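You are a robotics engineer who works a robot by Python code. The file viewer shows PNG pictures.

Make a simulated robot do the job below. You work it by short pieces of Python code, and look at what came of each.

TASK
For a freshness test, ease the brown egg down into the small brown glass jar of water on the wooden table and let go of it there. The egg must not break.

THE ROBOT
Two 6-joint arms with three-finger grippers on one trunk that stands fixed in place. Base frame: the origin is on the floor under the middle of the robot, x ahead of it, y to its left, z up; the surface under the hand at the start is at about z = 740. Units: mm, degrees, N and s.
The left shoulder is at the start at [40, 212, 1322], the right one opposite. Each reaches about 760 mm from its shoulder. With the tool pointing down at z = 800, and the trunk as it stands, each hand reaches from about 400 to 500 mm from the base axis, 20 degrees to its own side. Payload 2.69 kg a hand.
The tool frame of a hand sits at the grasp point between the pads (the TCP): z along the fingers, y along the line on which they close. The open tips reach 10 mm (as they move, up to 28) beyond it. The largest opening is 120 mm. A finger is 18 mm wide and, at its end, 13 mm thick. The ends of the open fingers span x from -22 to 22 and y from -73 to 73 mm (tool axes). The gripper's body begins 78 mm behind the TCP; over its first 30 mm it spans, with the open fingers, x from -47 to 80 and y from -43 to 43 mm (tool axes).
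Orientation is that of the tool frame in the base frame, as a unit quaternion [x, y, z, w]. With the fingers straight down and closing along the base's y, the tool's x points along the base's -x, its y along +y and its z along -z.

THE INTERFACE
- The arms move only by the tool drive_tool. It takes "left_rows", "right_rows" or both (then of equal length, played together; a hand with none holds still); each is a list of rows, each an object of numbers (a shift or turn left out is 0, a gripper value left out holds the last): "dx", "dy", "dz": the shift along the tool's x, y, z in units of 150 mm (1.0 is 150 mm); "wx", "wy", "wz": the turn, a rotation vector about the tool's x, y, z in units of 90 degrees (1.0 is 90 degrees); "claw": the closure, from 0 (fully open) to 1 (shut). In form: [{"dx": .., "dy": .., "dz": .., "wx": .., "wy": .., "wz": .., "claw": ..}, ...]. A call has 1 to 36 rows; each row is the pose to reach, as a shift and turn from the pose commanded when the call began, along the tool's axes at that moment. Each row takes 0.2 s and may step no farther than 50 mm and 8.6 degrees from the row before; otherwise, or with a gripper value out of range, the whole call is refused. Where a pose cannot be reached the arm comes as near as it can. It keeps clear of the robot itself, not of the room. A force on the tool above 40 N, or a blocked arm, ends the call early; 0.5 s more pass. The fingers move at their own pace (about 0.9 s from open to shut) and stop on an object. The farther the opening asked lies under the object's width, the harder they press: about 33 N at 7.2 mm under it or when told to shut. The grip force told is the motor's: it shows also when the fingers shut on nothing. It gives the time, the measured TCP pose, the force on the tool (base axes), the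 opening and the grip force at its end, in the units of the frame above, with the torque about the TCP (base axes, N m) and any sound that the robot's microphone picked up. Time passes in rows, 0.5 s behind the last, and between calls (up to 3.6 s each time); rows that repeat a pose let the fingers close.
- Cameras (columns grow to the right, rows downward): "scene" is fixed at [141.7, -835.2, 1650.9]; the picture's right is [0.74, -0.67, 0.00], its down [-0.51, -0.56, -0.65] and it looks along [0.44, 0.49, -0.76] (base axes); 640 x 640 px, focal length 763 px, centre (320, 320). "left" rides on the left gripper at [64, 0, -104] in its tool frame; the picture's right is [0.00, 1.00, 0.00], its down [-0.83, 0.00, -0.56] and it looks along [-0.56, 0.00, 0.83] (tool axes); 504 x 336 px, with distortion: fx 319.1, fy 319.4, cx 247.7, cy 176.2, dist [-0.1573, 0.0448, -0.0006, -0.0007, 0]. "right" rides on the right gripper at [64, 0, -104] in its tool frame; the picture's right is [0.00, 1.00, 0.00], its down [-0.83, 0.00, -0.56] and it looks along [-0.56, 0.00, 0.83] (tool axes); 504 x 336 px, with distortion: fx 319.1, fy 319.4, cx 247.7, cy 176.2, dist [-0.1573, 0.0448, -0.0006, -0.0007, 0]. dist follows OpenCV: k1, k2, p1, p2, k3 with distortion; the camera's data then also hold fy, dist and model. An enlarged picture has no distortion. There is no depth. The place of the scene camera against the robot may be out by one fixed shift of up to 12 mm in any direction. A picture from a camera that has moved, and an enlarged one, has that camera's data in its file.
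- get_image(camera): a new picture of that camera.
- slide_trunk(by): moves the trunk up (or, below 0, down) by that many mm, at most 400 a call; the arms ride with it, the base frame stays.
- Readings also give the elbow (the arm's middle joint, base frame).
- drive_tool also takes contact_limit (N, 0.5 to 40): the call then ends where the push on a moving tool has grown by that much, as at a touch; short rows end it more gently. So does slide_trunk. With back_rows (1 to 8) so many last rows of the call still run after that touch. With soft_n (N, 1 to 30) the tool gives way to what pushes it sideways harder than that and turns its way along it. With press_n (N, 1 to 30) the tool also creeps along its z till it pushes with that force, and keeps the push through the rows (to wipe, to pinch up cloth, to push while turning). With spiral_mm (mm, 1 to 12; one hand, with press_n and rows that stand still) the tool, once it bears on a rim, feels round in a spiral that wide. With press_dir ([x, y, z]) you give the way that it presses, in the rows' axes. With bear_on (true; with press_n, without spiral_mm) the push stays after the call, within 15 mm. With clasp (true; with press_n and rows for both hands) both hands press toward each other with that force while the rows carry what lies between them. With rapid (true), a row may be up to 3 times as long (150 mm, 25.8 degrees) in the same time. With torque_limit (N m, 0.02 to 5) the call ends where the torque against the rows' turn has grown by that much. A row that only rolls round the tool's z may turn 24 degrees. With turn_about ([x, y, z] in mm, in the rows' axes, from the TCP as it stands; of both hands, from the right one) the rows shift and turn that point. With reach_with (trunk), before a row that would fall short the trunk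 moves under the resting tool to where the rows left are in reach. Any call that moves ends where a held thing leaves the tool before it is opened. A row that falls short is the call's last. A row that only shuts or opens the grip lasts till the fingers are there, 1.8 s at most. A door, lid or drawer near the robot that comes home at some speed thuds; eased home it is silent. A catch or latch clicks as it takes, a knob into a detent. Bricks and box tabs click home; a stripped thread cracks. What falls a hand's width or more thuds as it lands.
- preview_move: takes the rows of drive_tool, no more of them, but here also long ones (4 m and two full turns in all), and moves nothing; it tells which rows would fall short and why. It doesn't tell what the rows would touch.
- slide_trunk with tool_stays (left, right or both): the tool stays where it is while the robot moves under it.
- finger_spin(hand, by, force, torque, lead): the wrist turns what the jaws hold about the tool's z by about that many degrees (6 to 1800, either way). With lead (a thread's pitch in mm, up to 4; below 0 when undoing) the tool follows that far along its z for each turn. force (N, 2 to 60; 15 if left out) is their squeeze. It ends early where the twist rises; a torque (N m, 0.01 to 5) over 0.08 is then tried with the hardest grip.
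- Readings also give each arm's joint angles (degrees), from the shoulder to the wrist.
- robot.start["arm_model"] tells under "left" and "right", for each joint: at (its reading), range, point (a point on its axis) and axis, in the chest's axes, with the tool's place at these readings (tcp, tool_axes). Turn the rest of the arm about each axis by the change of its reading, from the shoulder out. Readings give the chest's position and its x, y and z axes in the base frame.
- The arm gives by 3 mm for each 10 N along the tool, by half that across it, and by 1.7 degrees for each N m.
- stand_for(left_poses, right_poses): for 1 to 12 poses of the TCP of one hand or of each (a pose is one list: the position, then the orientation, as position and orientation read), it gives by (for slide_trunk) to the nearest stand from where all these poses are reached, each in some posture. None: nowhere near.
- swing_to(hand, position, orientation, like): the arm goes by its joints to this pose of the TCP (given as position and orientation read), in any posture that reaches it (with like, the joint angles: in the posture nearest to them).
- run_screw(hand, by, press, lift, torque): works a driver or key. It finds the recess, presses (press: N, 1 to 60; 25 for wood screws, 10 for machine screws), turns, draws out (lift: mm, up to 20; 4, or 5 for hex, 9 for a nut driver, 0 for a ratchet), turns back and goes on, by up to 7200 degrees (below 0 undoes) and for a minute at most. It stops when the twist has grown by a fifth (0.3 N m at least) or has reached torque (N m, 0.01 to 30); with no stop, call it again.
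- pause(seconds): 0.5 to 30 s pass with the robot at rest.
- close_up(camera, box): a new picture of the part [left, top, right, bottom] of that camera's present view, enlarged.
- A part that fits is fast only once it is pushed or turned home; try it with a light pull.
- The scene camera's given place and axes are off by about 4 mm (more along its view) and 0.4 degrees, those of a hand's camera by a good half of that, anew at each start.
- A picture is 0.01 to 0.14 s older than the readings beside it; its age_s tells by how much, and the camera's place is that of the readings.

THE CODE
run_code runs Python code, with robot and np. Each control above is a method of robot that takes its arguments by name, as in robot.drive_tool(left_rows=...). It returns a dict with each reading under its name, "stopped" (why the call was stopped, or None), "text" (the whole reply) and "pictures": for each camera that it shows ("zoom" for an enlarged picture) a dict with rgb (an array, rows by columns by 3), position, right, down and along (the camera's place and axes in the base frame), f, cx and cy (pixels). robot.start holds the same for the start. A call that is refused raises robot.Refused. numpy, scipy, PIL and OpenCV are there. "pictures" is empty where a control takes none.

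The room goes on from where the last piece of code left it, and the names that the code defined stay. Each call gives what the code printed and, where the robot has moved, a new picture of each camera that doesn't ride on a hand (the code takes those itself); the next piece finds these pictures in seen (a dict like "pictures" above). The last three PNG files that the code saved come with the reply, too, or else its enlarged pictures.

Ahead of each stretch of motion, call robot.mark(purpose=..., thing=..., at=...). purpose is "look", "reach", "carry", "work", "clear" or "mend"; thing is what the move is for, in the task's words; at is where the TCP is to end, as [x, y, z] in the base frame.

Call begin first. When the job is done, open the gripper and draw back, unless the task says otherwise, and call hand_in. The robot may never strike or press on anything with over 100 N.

Request:
begin()

```text
The code runs in /workdir/runs/start0.
time: 0.0
left_position: [550.7, 212.9, 1020.0]
left_orientation: [-0.001, 1.0, 0.0, 0.0]
left_force: [0.0, -0.3, -0.6]
left_ft_torque: [0.0, -0.02, 0.0]
left_opening: 120.0
left_finger_force: 0.0
left_joint angles: [62.6, 0.0, 0.0, 41.1, 0.0, -103.7, 0.0]
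left_elbow: [310.9, 210.7, 1214.0]
right_position: [299.5, -452.1, 1064.4]
right_orientation: [-0.001, 1.0, 0.0, -0.001]
right_force: [0.2, -0.2, -0.3]
right_ft_torque: [0.01, 0.01, 0.01]
right_opening: 119.9
right_finger_force: 0.0
right_joint angles: [-6.9, 88.6, 0.0, 109.4, 86.4, -83.9, 19.6]
right_elbow: [64.6, -505.2, 1311.0]
trunk travel left (down, up): [-449.0, 49.0]
chest position: [0.8, -0.6, 1323.1]
chest axes: [[1.0, -0.0004, -0.0002], [0.0004, 1.0, 0.0002], [0.0002, -0.0002, 1.0]]
at 0 s; pictures: scene
```

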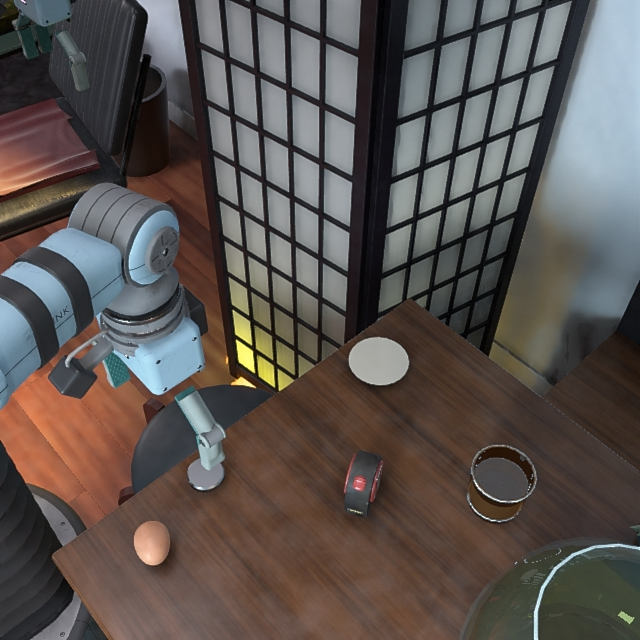

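```python
from PIL import Image
import json
print({k:v for k,v in robot.start.items() if k not in('pictures','text')})
sc=robot.start['pictures']['scene']
print({k:v for k,v in sc.items() if k!='rgb'})
r=robot.get_image(camera='right'); R0=r['pictures']['right']
print({k:v for k,v in R0.items() if k!='rgb'})
Image.fromarray(R0['rgb']).resize((1008,672)).save('r0.png')
z1=robot.close_up(camera='scene',box=[100,430,260,590])['pictures']['zoom']; Image.fromarray(z1['rgb']).save('z1.png')
z2=robot.close_up(camera='scene',box=[440,420,560,540])['pictures']['zoom']; Image.fromarray(z2['rgb']).save('z2.png')
print({k:v for k,v in z1.items() if k!='rgb'},z1['rgb'].shape)
print({k:v for k,v in z2.items() if k!='rgb'},z2['rgb'].shape)
```

```text
{'stopped': None, 'time': 0.0, 'left_position': [550.7, 212.9, 1020.0], 'left_orientation': [-0.001, 1.0, 0.0, 0.0], 'left_force': [0.0, -0.3, -0.6], 'left_ft_torque': [0.0, -0.02, 0.0], 'left_opening': 120.0, 'left_finger_force': 0.0, 'left_joint angles': [62.6, 0.0, 0.0, 41.1, 0.0, -103.7, 0.0], 'left_elbow': [310.9, 210.7, 1214.0], 'right_position': [299.5, -452.1, 1064.4], 'right_orientation': [-0.001, 1.0, 0.0, -0.001], 'right_force': [0.2, -0.2, -0.3], 'right_ft_torque': [0.01, 0.01, 0.01], 'right_opening': 119.9, 'right_finger_force': 0.0, 'right_joint angles': [-6.9, 88.6, 0.0, 109.4, 86.4, -83.9, 19.6], 'right_elbow': [64.6, -505.2, 1311.0], 'trunk travel left (down, up)': [-449.0, 49.0], 'chest position': [0.8, -0.6, 1323.1], 'chest axes': [[1.0, -0.0004, -0.0002], [0.0004, 1.0, 0.0002], [0.0002, -0.0002, 1.0]], 'arm_model': {'left': {'at': [62.59, 0.01, 0.0, 41.1, 0.03, -103.69, 0.05], 'range': [[-66.0, 170.0], [-23.0, 147.0], [0.0, 0.0], [2.0, 144.0], [-164.0, 164.0], [-115.0, 115.0], [-172.0, 172.0]], 'point': [[39.8, 147.6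, 0.1], [39.8, 212.3, 0.1], [117.8, 212.3, -40.4], [312.8, 212.3, -110.2], [393.6, 212.3, -119.0], [551.4, 212.4, -80.6], [551.4, 212.3, -135.6]], 'axis': [[0.0, -1.0, 0.0002], [0.4602, 0.0001, 0.8878], [0.0, 0.0, 0.0], [0.0002, -1.0, 0.0001], [-0.9716, -0.0002, -0.2368], [0.0001, -1.0, 0.0006], [-0.0003, 0.0006, 1.0]], 'slides': [False, False, False, False, False, False, False], 'tcp': [551.4, 212.2, -301.0], 'tool_axes': [[-1.0, -0.0009, -0.0003], [-0.0009, 1.0, -0.0006], [0.0003, -0.0006, -1.0]]}, 'right': {'at': [-6.93, 88.6, 0.0, 109.43, 86.36, -83.91, 19.56], 'range': [[-66.0, 170.0], [-23.0, 147.0], [0.0, 0.0], [2.0, 144.0], [-164.0, 164.0], [-115.0, 115.0], [-172.0, 172.0]], 'point': [[39.8, -147.2, 0.1], [39.8, -211.8, 0.1], [39.5, -299.8, -2.0], [66.4, -504.9, -10.2], [147.1, -505.6, -20.1], [299.3, -451.6, -37.2], [299.4, -451.6, -92.2]], 'axis': [[0.0, -1.0, 0.0002], [-0.9927, 0.0, 0.1206], [0.0, 0.0, 0.0], [0.1205, -0.0242, 0.9924], [0.9372, 0.3325, -0.1057], [0.3344, -0.9424, 0.0003], [0.0004, -0.0002, -1.0]], 'slides': [False, False, False, False, False, False, False], 'tcp': [299.4, -451.6, -257.6], 'tool_axes': [[-1.0, 0.0003, -0.0004], [0.0003, 1.0, -0.0002], [0.0004, -0.0002, -1.0]]}}}
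{'position': array([ 141.7, -835.2, 1650.9]), 'right': array([ 0.7435, -0.6688,  0.    ]), 'down': array([-0.5066, -0.5632, -0.6527]), 'along': array([ 0.4365,  0.4853, -0.7576]), 'f': 762.9, 'cx': 320.0, 'cy': 320.0, 'age_s': 0.024}
{'position': array([ 235.4, -452.3, 1169.7]), 'right': array([-0.0029,  1.    , -0.0018]), 'down': array([0.8314, 0.0033, 0.5556]), 'along': array([ 5.556e-01,  2.000e-04, -8.314e-01]), 'f': 319.1, 'cx': 247.7, 'cy': 176.2, 'fy': 319.4, 'dist': array([-0.1573,  0.0448, -0.0006, -0.0007,  0.    ]), 'model': 'radial', 'age_s': 0.029}
{'position': array([ 141.7, -835.2, 1650.9]), 'right': array([ 0.7435, -0.6688,  0.    ]), 'down': array([-0.5066, -0.5632, -0.6527]), 'along': array([ 0.4365,  0.4853, -0.7576]), 'f': 3051.6, 'cx': 880.0, 'cy': -440.0, 'age_s': 0.024} (640, 640, 3)
{'position': array([ 141.7, -835.2, 1650.9]), 'right': array([ 0.7435, -0.6688,  0.    ]), 'down': array([-0.5066, -0.5632, -0.6527]), 'along': array([ 0.4365,  0.4853, -0.7576]), 'f': 4068.8, 'cx': -640.0, 'cy': -533.3, 'age_s': 0.024} (640, 640, 3)
at 0 s; pictures: r0.png, z1.png, z2.png
```

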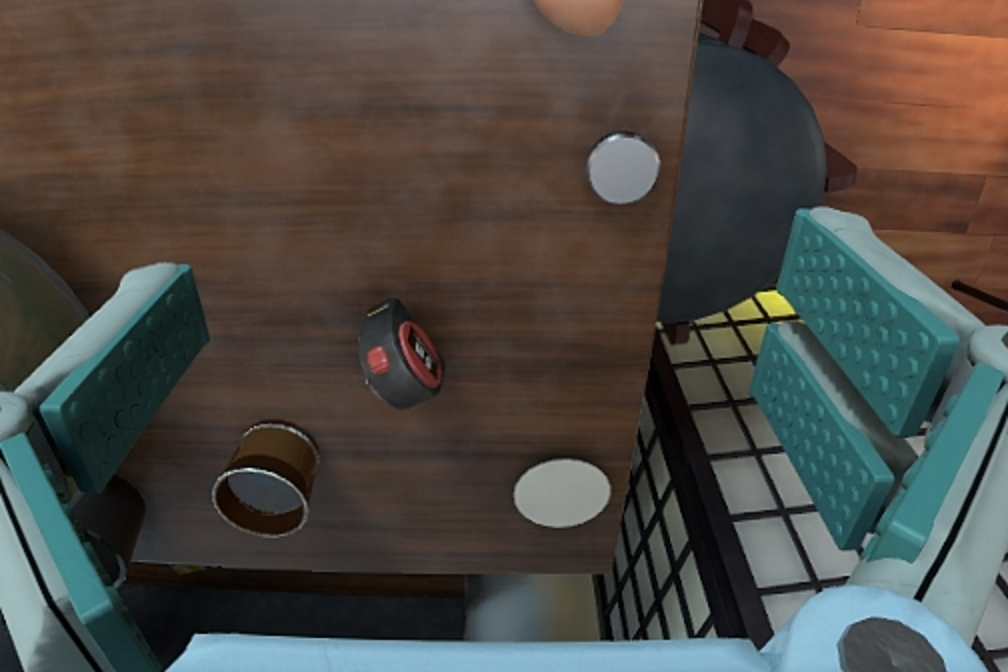

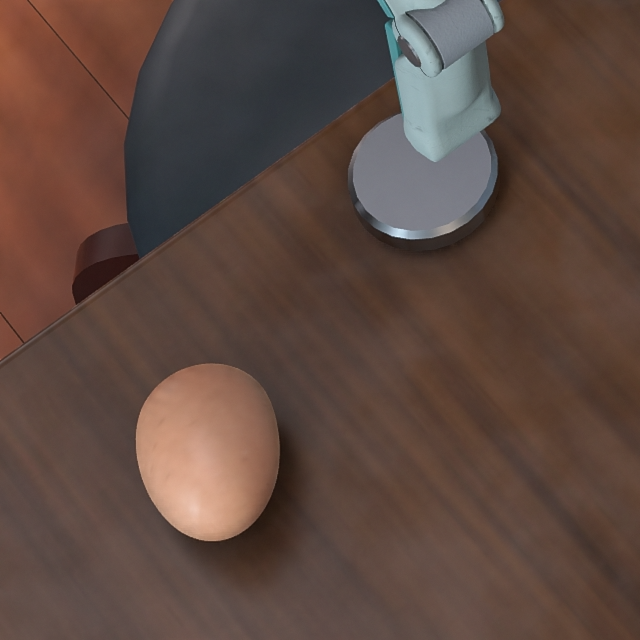

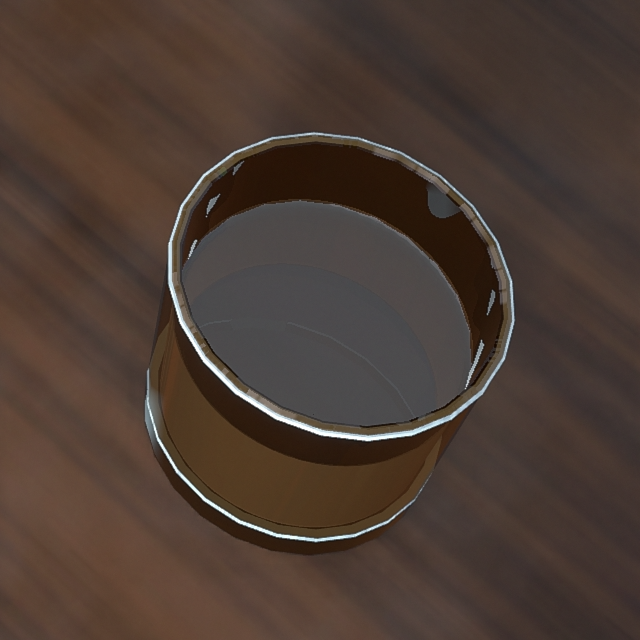

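```python
import cv2
z3=robot.close_up(camera='right',box=[92,198,172,278])['pictures']['zoom']; Image.fromarray(z3['rgb']).save('z3.png')
print({k:v for k,v in z3.items() if k!='rgb'},z3['rgb'].shape)
z4=robot.close_up(camera='right',box=[240,0,360,120])['pictures']['zoom']; Image.fromarray(z4['rgb']).save('z4.png')
print({k:v for k,v in z4.items() if k!='rgb'},z4['rgb'].shape)
z5=robot.close_up(camera='scene',box=[40,280,260,500])['pictures']['zoom']; Image.fromarray(z5['rgb']).save('z5.png')
def ray(c,u,v):
    if 'dist' in c and c.get('dist') is not None:
        K=np.array([[c['f'],0,c['cx']],[0,c.get('fy',c['f']),c['cy']],[0,0,1]])
        x,y=cv2.undistortPoints(np.array([[[u,v]]],float),K,np.array(c['dist']))[0,0]
    else:
        x=(u-c['cx'])/c['f']; y=(v-c['cy'])/c.get('fy',c['f'])
    d=np.array(c['along'])+x*np.array(c['right'])+y*np.array(c['down'])
    return np.array(c['position']),d/np.linalg.norm(d)
def onz(c,u,v,z):
    o,d=ray(c,u,v); return o+d*(z-o[2])/d[2]
def proj(c,P):
    P=np.atleast_2d(P)-np.array(c['position'])
    x=P@np.array(c['right']);y=P@np.array(c['down']);z=P@np.array(c['along'])
    x=x/z;y=y/z
    if 'dist' in c and c.get('dist') is not None:
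        k1,k2,p1,p2,k3=c['dist'];r2=x*x+y*y
        s=1+k1*r2+k2*r2**2+k3*r2**3
        x,y=x*s+2*p1*x*y+p2*(r2+2*x*x),y*s+p1*(r2+2*y*y)+2*p2*x*y
    return np.stack([c['cx']+c['f']*x,c['cy']+c.get('fy',c['f'])*y],1)
def tri(rs):
    A=np.zeros((3,3));b=np.zeros(3)
    for o,d in rs:
        M=np.eye(3)-np.outer(d,d);A+=M;b+=M@o
    p=np.linalg.solve(A,b)
    return p,[np.linalg.norm(np.cross(p-o,d)) for o,d in rs]
print(onz(z1,208,452,762))
print(tri([ray(sc,379,361),ray(R0,281,246.5)]))
print(tri([ray(sc,410,297),ray(R0,305.5,287)]))
print(tri([ray(z1,424,175),ray(R0,312,85)]))
print(tri([ray(z2,341,286),ray(R0,130.5,251)]))
```

```text
{'position': array([ 235.4, -452.3, 1169.7]), 'right': array([-0.0029,  1.    , -0.0018]), 'down': array([0.8314, 0.0033, 0.5556]), 'along': array([ 5.556e-01,  2.000e-04, -8.314e-01]), 'f': 1239.9, 'cx': 719.6, 'cy': -85.7, 'age_s': 0.029} (332, 504, 3)
{'position': array([ 235.4, -452.3, 1169.7]), 'right': array([-0.0029,  1.    , -0.0018]), 'down': array([0.8314, 0.0033, 0.5556]), 'along': array([ 5.556e-01,  2.000e-04, -8.314e-01]), 'f': 802.2, 'cx': 110.7, 'cy': 473.5, 'age_s': 0.029} (332, 504, 3)
[ 258.5688428  -396.60093333  762.        ]
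(array([ 658.15278193, -389.65181211,  768.93267532]), [np.float64(3.4180905992015327), np.float64(3.4180905992015025)])
(array([ 790.46750117, -327.76375125,  759.42812018]), [np.float64(3.788799248416337), np.float64(3.788799248416423)])
(array([ 360.82617706, -370.64209103,  774.66208555]), [np.float64(0.9268819829322904), np.float64(0.9268819829322115)])
(array([ 617.99768332, -640.43637042,  821.40111298]), [np.float64(3.0052979943985947), np.float64(3.005297994398658)])
at 0 s; pictures: z3.png, z4.png, z5.png
```

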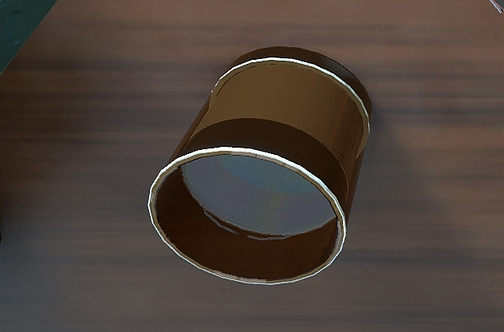

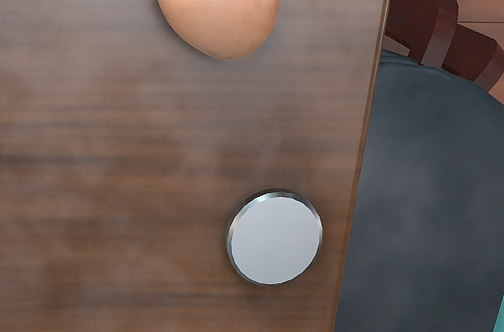

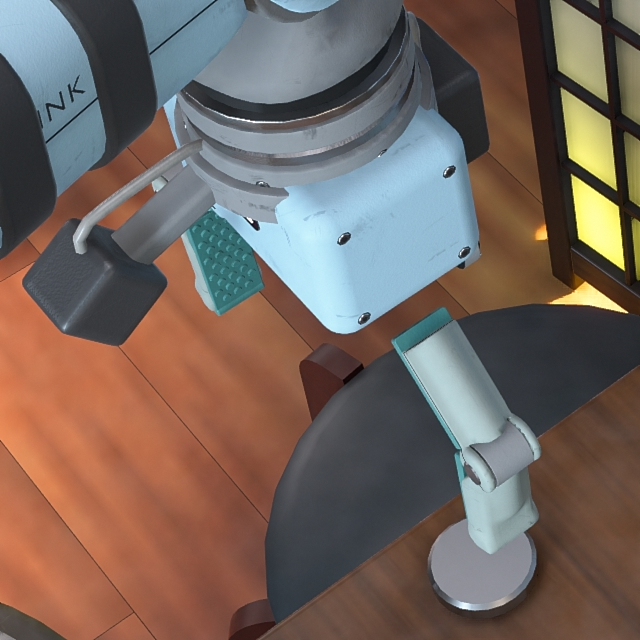

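```python
L0=robot.get_image(camera='left')['pictures']['left']
z6=robot.close_up(camera='scene',box=[160,375,260,475])['pictures']['zoom']; Image.fromarray(z6['rgb']).resize((1280,1280),Image.LANCZOS).save('z6.png')
z7=robot.close_up(camera='scene',box=[0,0,106,106])['pictures']['zoom']; Image.fromarray(z7['rgb']).resize((1280,1280),Image.LANCZOS).save('z7.png')
Image.fromarray(z2['rgb']).resize((1280,1280),Image.LANCZOS).save('z2b.png')
```

```text
at 0 s; pictures: z6.png, z7.png, z2b.png
```

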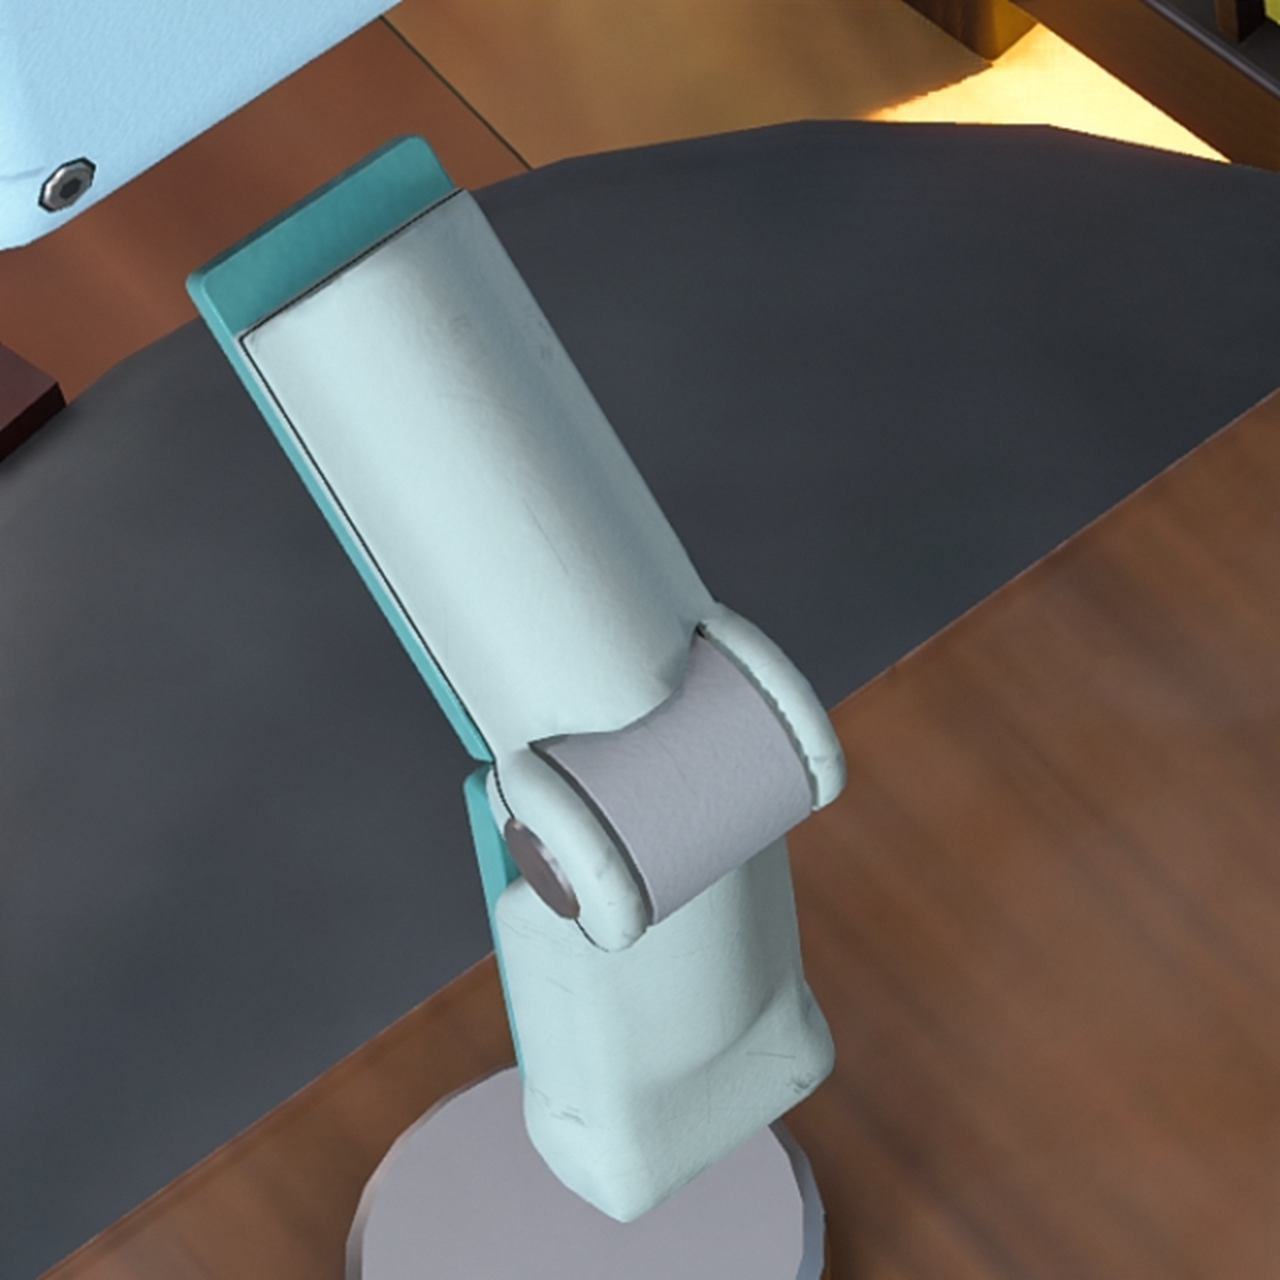

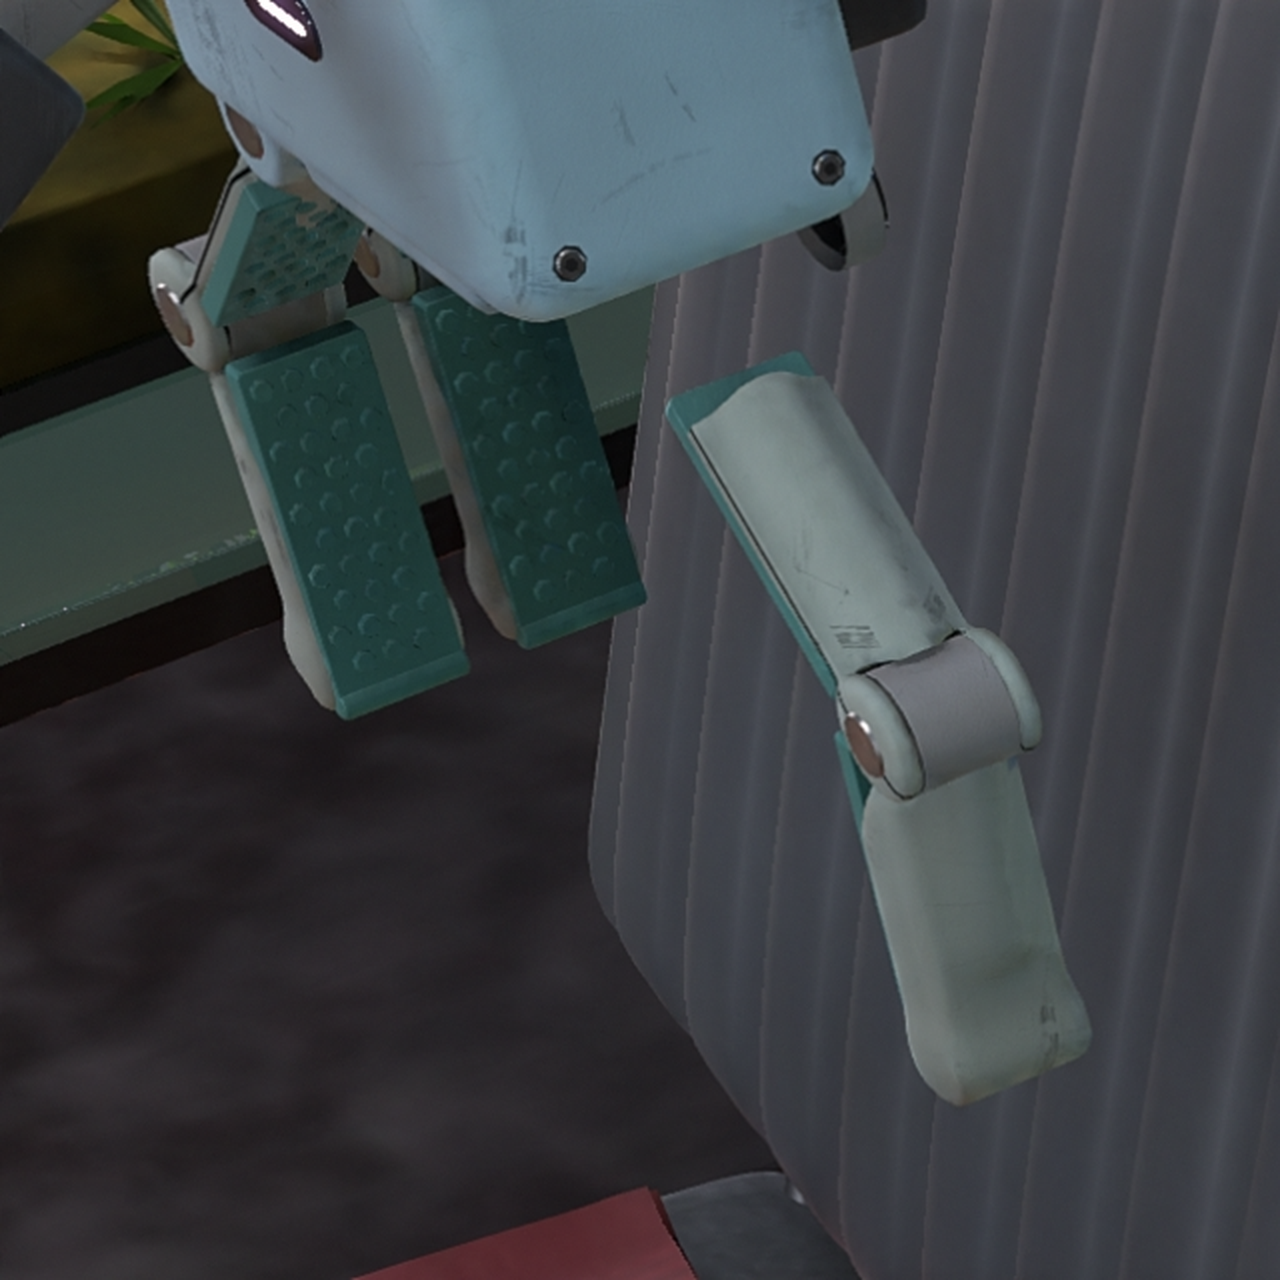

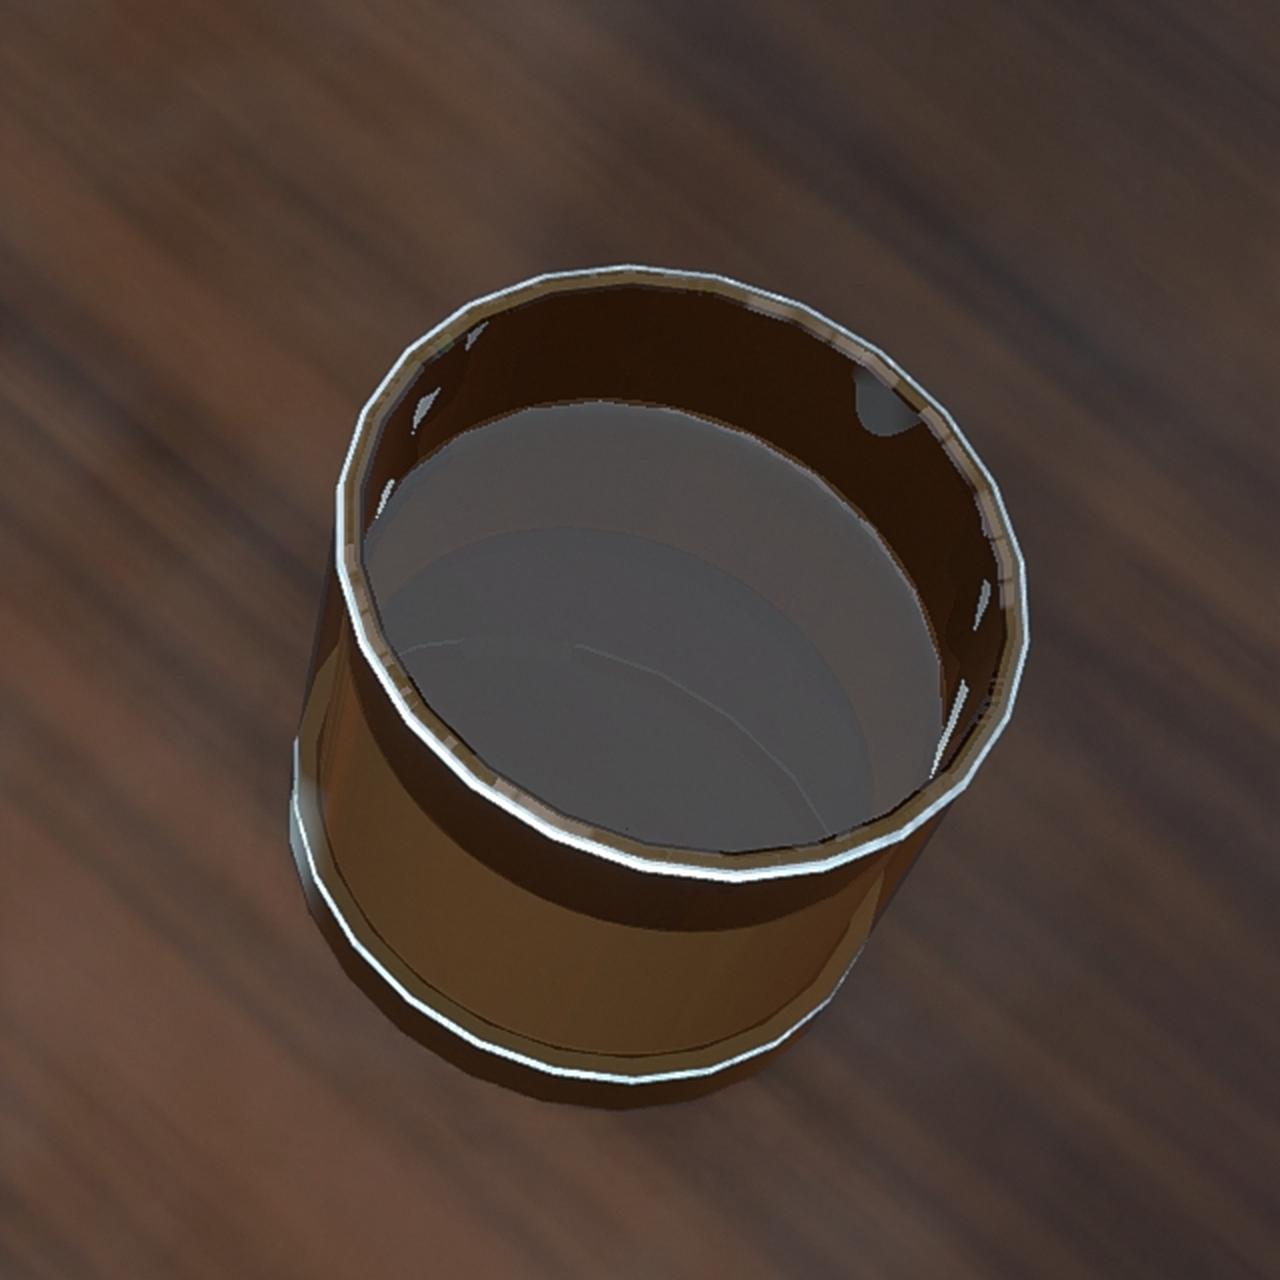

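```python
from scipy.optimize import least_squares
from scipy.spatial.transform import Rotation as Rot
known=[(z7,(345,718),(528.7,272.9,1010)),(z7,(468,670),(546.7,272.9,1010)),(z7,(525,648),(554.7,272.9,1010)),(z7,(646,602),(572.7,272.9,1010)),
(z7,(960,1105),(541.7,139.9,1010)),(z7,(1088,1050),(559.7,139.9,1010)),(z6,(625,1221),(290.5,-525.1,1054.4)),(z6,(832,1075),(308.5,-525.1,1054.4))]
for c,uv,P in known:
    o,d=ray(c,uv[0]/2,uv[1]/2);P=np.array(P);e=(P-o)-d*((P-o)@d)
    print(proj(c,P)[0]*2,uv,e.round(1))
def zoom(cam,box,name=None,s=1):
    z=robot.close_up(camera=cam,box=box)['pictures']['zoom']
    if name:
        im=Image.fromarray(z['rgb']); im.resize((im.width*s,im.height*s),Image.LANCZOS).save(name)
    return z
z8=zoom('scene',[335,285,445,395],'z8.png',2)
z9=zoom('right',[230,220,340,295],'z9.png',2)
z3=zoom('right',[85,205,185,272],'z3.png',3)
```

```text
[361.05771844 759.32436653] (345, 718) [-0.4 -2.5 -4.5]
[486.72648482 709.65220734] (468, 670) [ 0.  -2.6 -4.4]
[542.05261391 687.78385953] (525, 648) [-0.2 -2.5 -4.4]
[665.37021491 639.041028  ] (646, 602) [ 0.3 -2.5 -4.2]
[ 980.68129003 1153.37684602] (960, 1105) [-0.3 -3.2 -5. ]
[1108.56679871 1098.42937078] (1088, 1050) [-0.2 -3.2 -5.1]
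[ 632.13109872 1334.3793907 ] (625, 1221) [-3.9 -5.4 -3.8]
[ 842.15445398 1178.78199161] (832, 1075) [-3.4 -5.1 -3.7]
at 0 s; pictures: z8.png, z9.png, z3.png
```

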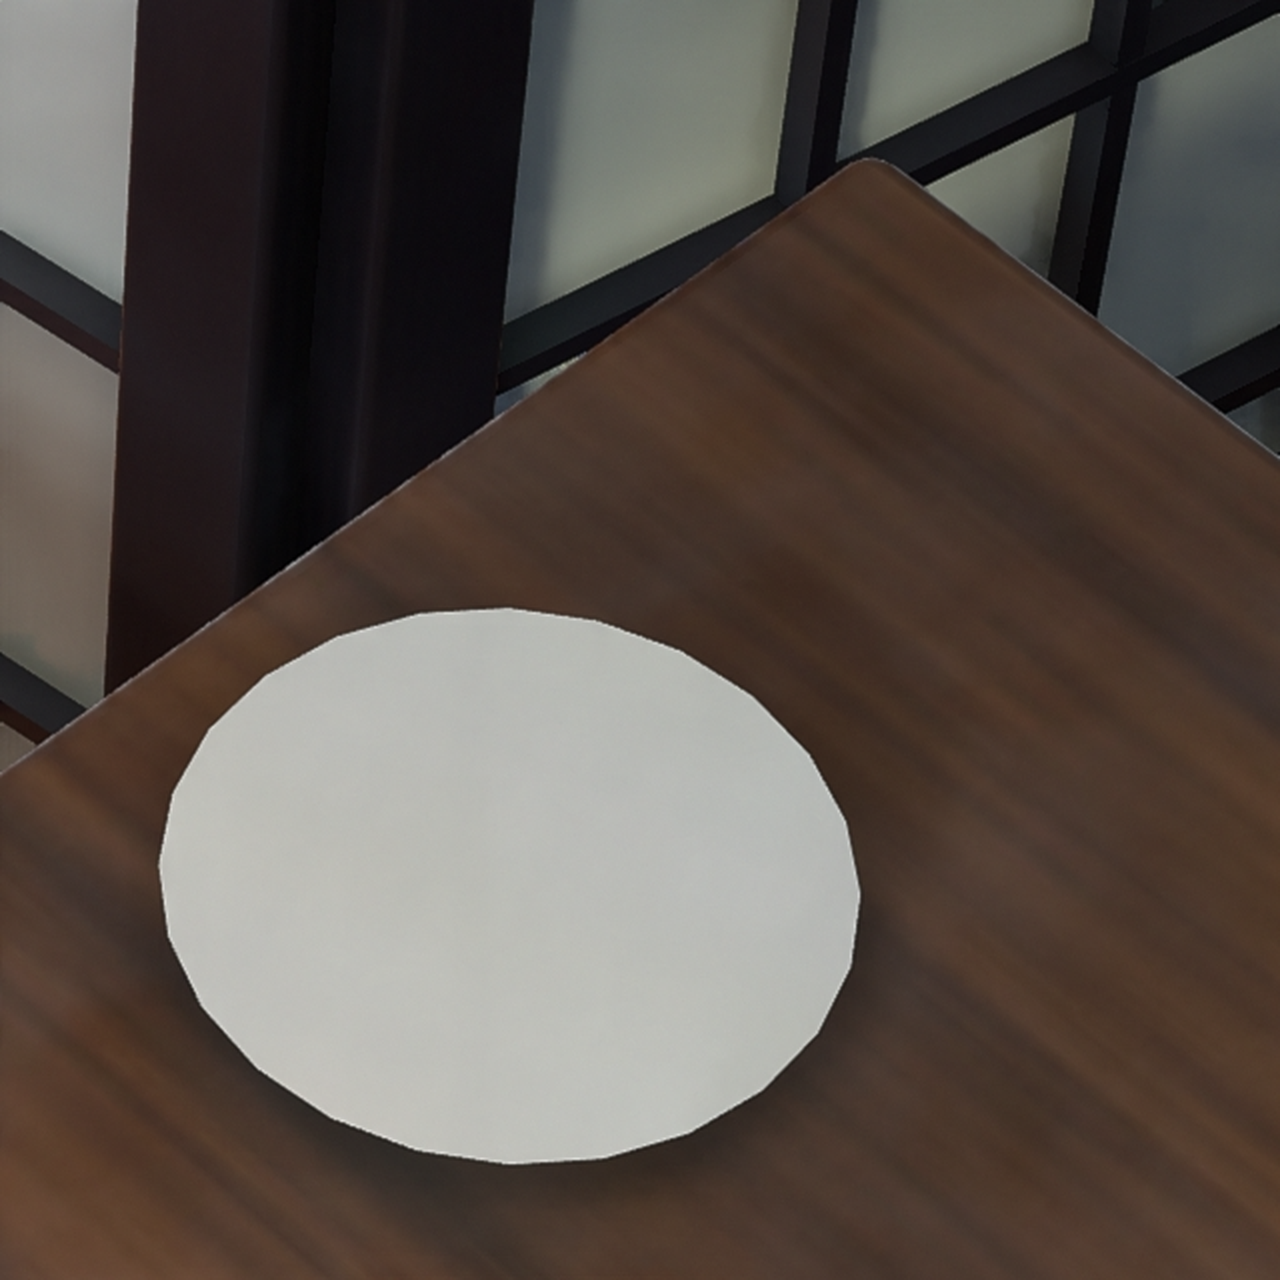

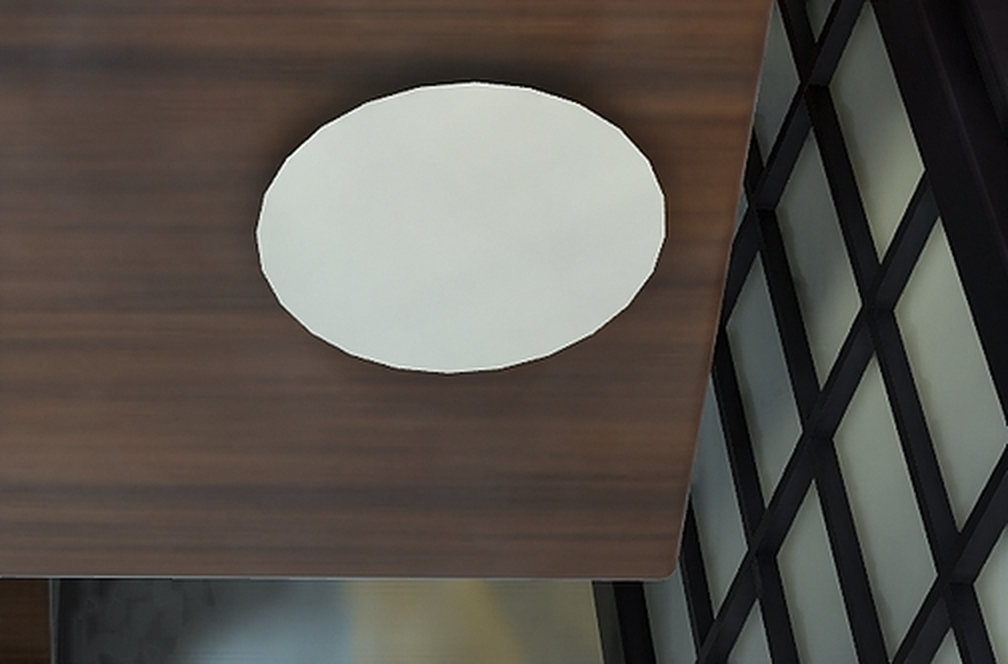

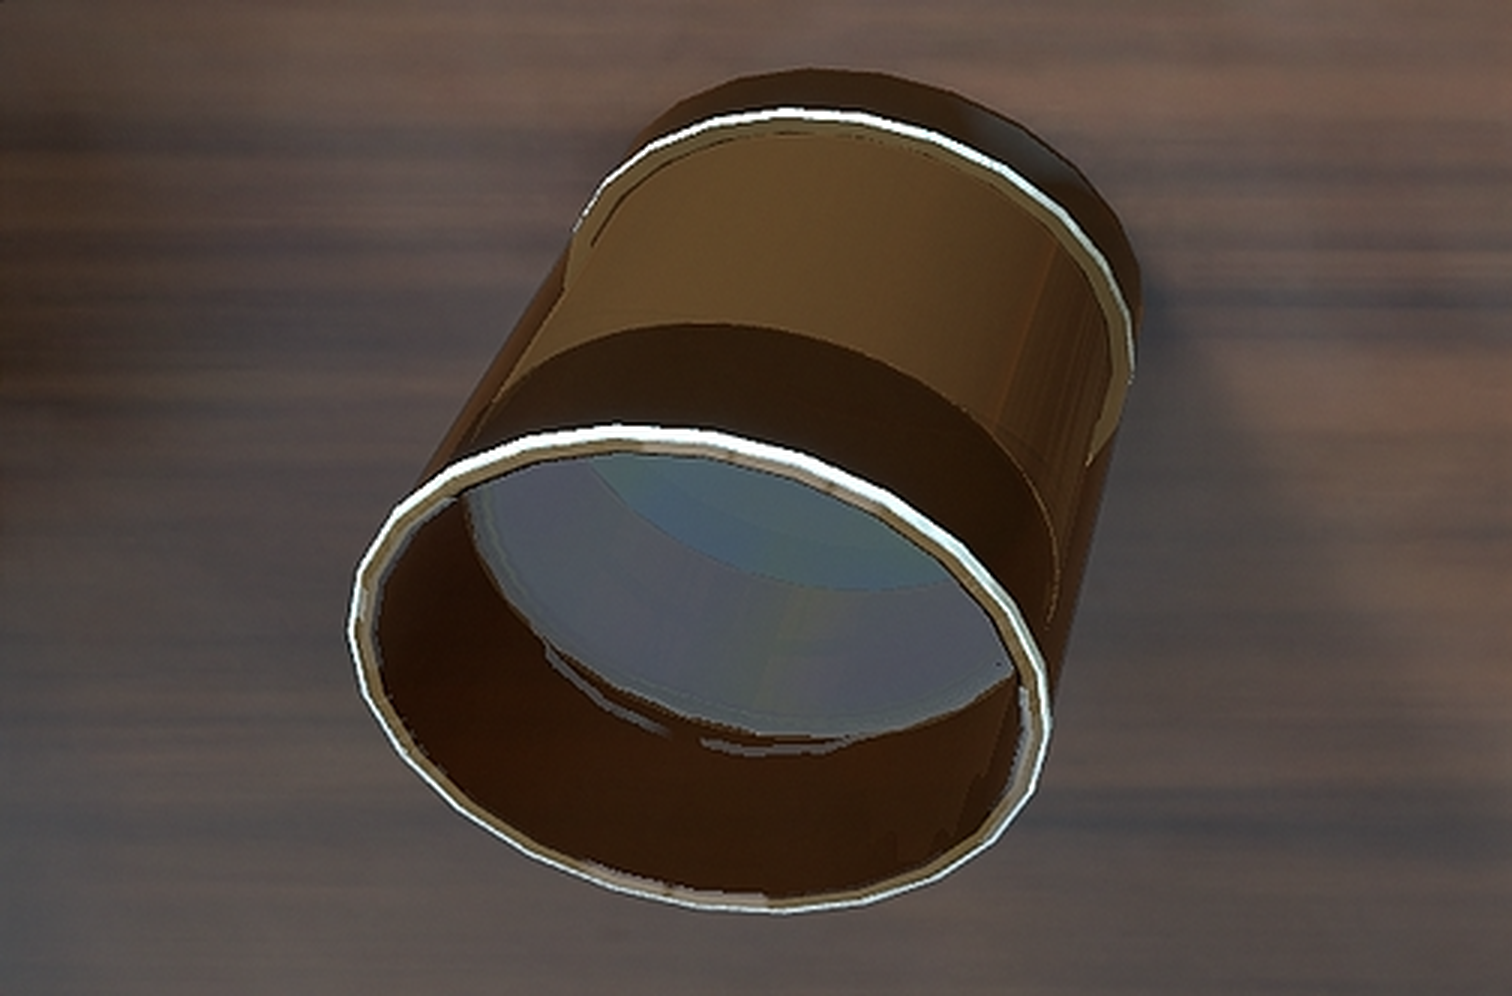

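```python
def adj(c,p):
    c=dict(c);Rm=Rot.from_rotvec(np.radians(p[3:6])).as_matrix()
    c['position']=np.array(c['position'])+p[:3]
    for k in('right','down','along'): c[k]=Rm@np.array(c[k])
    return c
def circ_res(c,pts,C,r):
    return np.array([np.linalg.norm(onz(c,u,v,C[2])[:2]-C[:2])-r for u,v in pts])
rimS=np.array([(628,264),(718,275),(800,303),(878,350),(945,411),(995,483),(1024,561),(1030,640),(1011,719),(970,785),(908,838),(828,871),(738,884),(643,873),(550,841),(468,789),(401,720),(356,644),(336,563),(337,485),(361,411),(407,349),(468,304),(543,275)])/2
rimR=np.array([(620,423),(715,430),(805,454),(885,490),(962,540),(1018,603),(1048,668),(1053,733),(1036,793),(997,842),(940,880),(868,904),(785,914),(698,910),(610,892),(527,860),(455,815),(398,760),(362,700),(347,635),(356,570),(392,510),(455,463),(535,434)])/3
plS=np.array([(510,607),(597,620),(682,650),(754,696),(810,755),(846,822),(860,894),(850,967),(818,1034),(763,1091),(690,1133),(604,1158),(510,1164),(415,1149),(330,1117),(257,1068),(201,1006),(168,936),(159,864),(172,793),(209,729),(265,675),(337,636),(420,613)])/2
plR=np.array([(474,81),(530,87),(580,103),(620,127),(650,160),(665,197),(666,235),(654,272),(629,305),(594,334),(549,356),(500,369),(448,374),(396,368),(349,353),(309,331),(279,302),(261,269),(256,233),(264,195),(287,158),(322,127),(365,102),(418,87)])/2
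def res(x):
    ps,pr=x[:6],x[6:12];o=[]
    o+=list(ps/np.array([7,7,7,.3,.3,.3]))+list(pr/np.array([1.5,1.5,1.5,.2,.2,.2]))
    for i,(c,uv,P) in enumerate(known):
        oo,d=ray(adj(c,ps),uv[0]/2,uv[1]/2);P=np.array(P,float)
        if i>=4: P=P+np.array([0,1,1.])
        o+=list(np.cross(P-oo,d)/1.5)
    o+=list(circ_res(adj(z2,ps),rimS,x[12:15],x[15])/.4)+list(circ_res(adj(z3,pr),rimR,x[12:15],x[15])/.4)
    o+=list(circ_res(adj(z8,ps),plS,x[16:19],x[19])/.3)+list(circ_res(adj(z9,pr),plR,x[16:19],x[19])/.3)
    p,e=tri([ray(adj(z8,ps),870/2,148/2),ray(adj(z9,pr),675/2,580/2)]);o+=[e[0]/.5]
    p2,e=tri([ray(adj(z1,ps),423,171),ray(adj(z4,pr),275,239)]);o+=[e[0]/.7]
    res.p=(p,p2)
    return np.array(o)
s=least_squares(res,np.r_[np.zeros(12),618,-640,815,39,658,-390,760,40])
np.set_printoptions(suppress=True,precision=2,linewidth=150)
print(s.x,s.cost);res(s.x);print(res.p)
ps,pr=s.x[:6],s.x[6:12];J=s.x[12:15]
def fitzr(obs,z0,r0):
    f=lambda x:np.concatenate([circ_res(c,p,np.r_[J[:2],x[0]],x[1]) for c,p in obs])
    q=least_squares(f,[z0,r0]);return q.x,np.abs(q.fun).max()
A,B=adj(z2,ps),adj(z3,pr)
print('inner',fitzr([(A,np.array([(630,286),(712,293),(548,296),(420,368),(362,490),(361,560),(383,633),(730,851),(815,842),(890,815),(1001,635),(995,560),(645,843)])/2)],J[2],36))
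print('base',fitzr([(A,np.array([(620,1109),(540,1101),(465,1076),(395,1031),(340,971),(305,900),(700,1099),(770,1066)])/2),(B,np.array([(810,68),(880,73),(955,93),(1025,127),(1085,175),(745,78),(680,103),(1125,225)])/3)],745,38))
print('floor ring',fitzr([(A,np.array([(632,1081),(555,1071),(480,1044),(410,999),(353,941),(712,1071),(778,1043),(830,999)])/2),(B,np.array([(790,112),(865,118),(935,138),(1005,173),(1065,218),(1108,273),(720,122),(655,148),(605,185)])/3)],752,38))
print('water',fitzr([(A,np.array([(600,402),(675,409),(755,436),(825,480),(885,540),(925,605),(530,409),(460,434),(410,473)])/2),(B,np.array([(810,738),(730,728),(650,705),(580,668),(510,598),(900,730),(970,705)])/3)],795,36))
print('water near',fitzr([(A,np.array([(690,931),(600,917),(500,875),(420,810),(800,916)])/2),(B,np.array([(720,323),(850,345),(950,395),(1030,480),(600,341)])/3)],795,36))
```

```text
[  -6.58   -2.78    4.18   -0.28    0.02   -0.25    1.08   -0.76   -0.24    0.31    0.4     0.14  623.07 -643.89  811.36   40.47  665.19 -387.58
  756.09   44.68] 20.526481057506444
(array([ 800.61, -324.33,  742.78]), array([ 363.19, -365.56,  754.88]))
inner (array([812.27,  37.08]), np.float64(0.4368793376243545))
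base (array([742.28,  35.  ]), np.float64(0.44176237281324404))
floor ring (array([751.57,  35.48]), np.float64(0.3920098008904205))
water (array([787.8 ,  35.65]), np.float64(0.7698106721947156))
water near (array([787.96,  34.58]), np.float64(0.6183980187252303))
at 0 s; pictures: none, as the robot has not moved
```

```python
def Rtool(az,tilt,roll):
    # az: heading (deg) toward which the fingers lean; tilt from straight down; roll about tool z
    R0_=np.diag([-1.,1,-1])
    return Rot.from_euler('z',az,degrees=True).as_matrix()@Rot.from_euler('y',-tilt,degrees=True).as_matrix()@R0_@Rot.from_euler('z',roll,degrees=True).as_matrix()
az=np.degrees(np.arctan2(J[1]+212,J[0]-40));print(az)
for tilt in (0,30,45,50,55,60,70,80,90):
    Rm=Rtool(az,tilt,180);P=np.r_[J[:2],812]-25*Rm[:,2]
    try:
        r=robot.stand_for(right_poses=[list(map(float,np.r_[P,Rot.from_matrix(Rm).as_quat()]))]);print(tilt,P,r['text'])
    except Exception as e: print(tilt,e)
zoom('right',[0,200,150,300],'a.png',2)
zoom('scene',[400,400,640,640],'b.png',1)
ze=zoom('scene',[102,493,202,593],'c.png',2)
```

```text
-36.528104075479675
0 [ 623.07 -643.89  837.  ] by: None
30 [ 613.02 -636.45  833.65] by: None
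45 [ 608.86 -633.37  829.68] by: None
50 [ 607.68 -632.49  828.07] by: None
55 [ 606.61 -631.7   826.34] by: None
60 [ 605.67 -631.    824.5 ] by: None
70 [ 604.19 -629.91  820.55] by: -400.0
80 [ 603.28 -629.24  816.34] by: -400.0
90 [ 602.98 -629.01  812.  ] by: -400.0
at 0 s; pictures: scene, a.png, b.png, c.png
```

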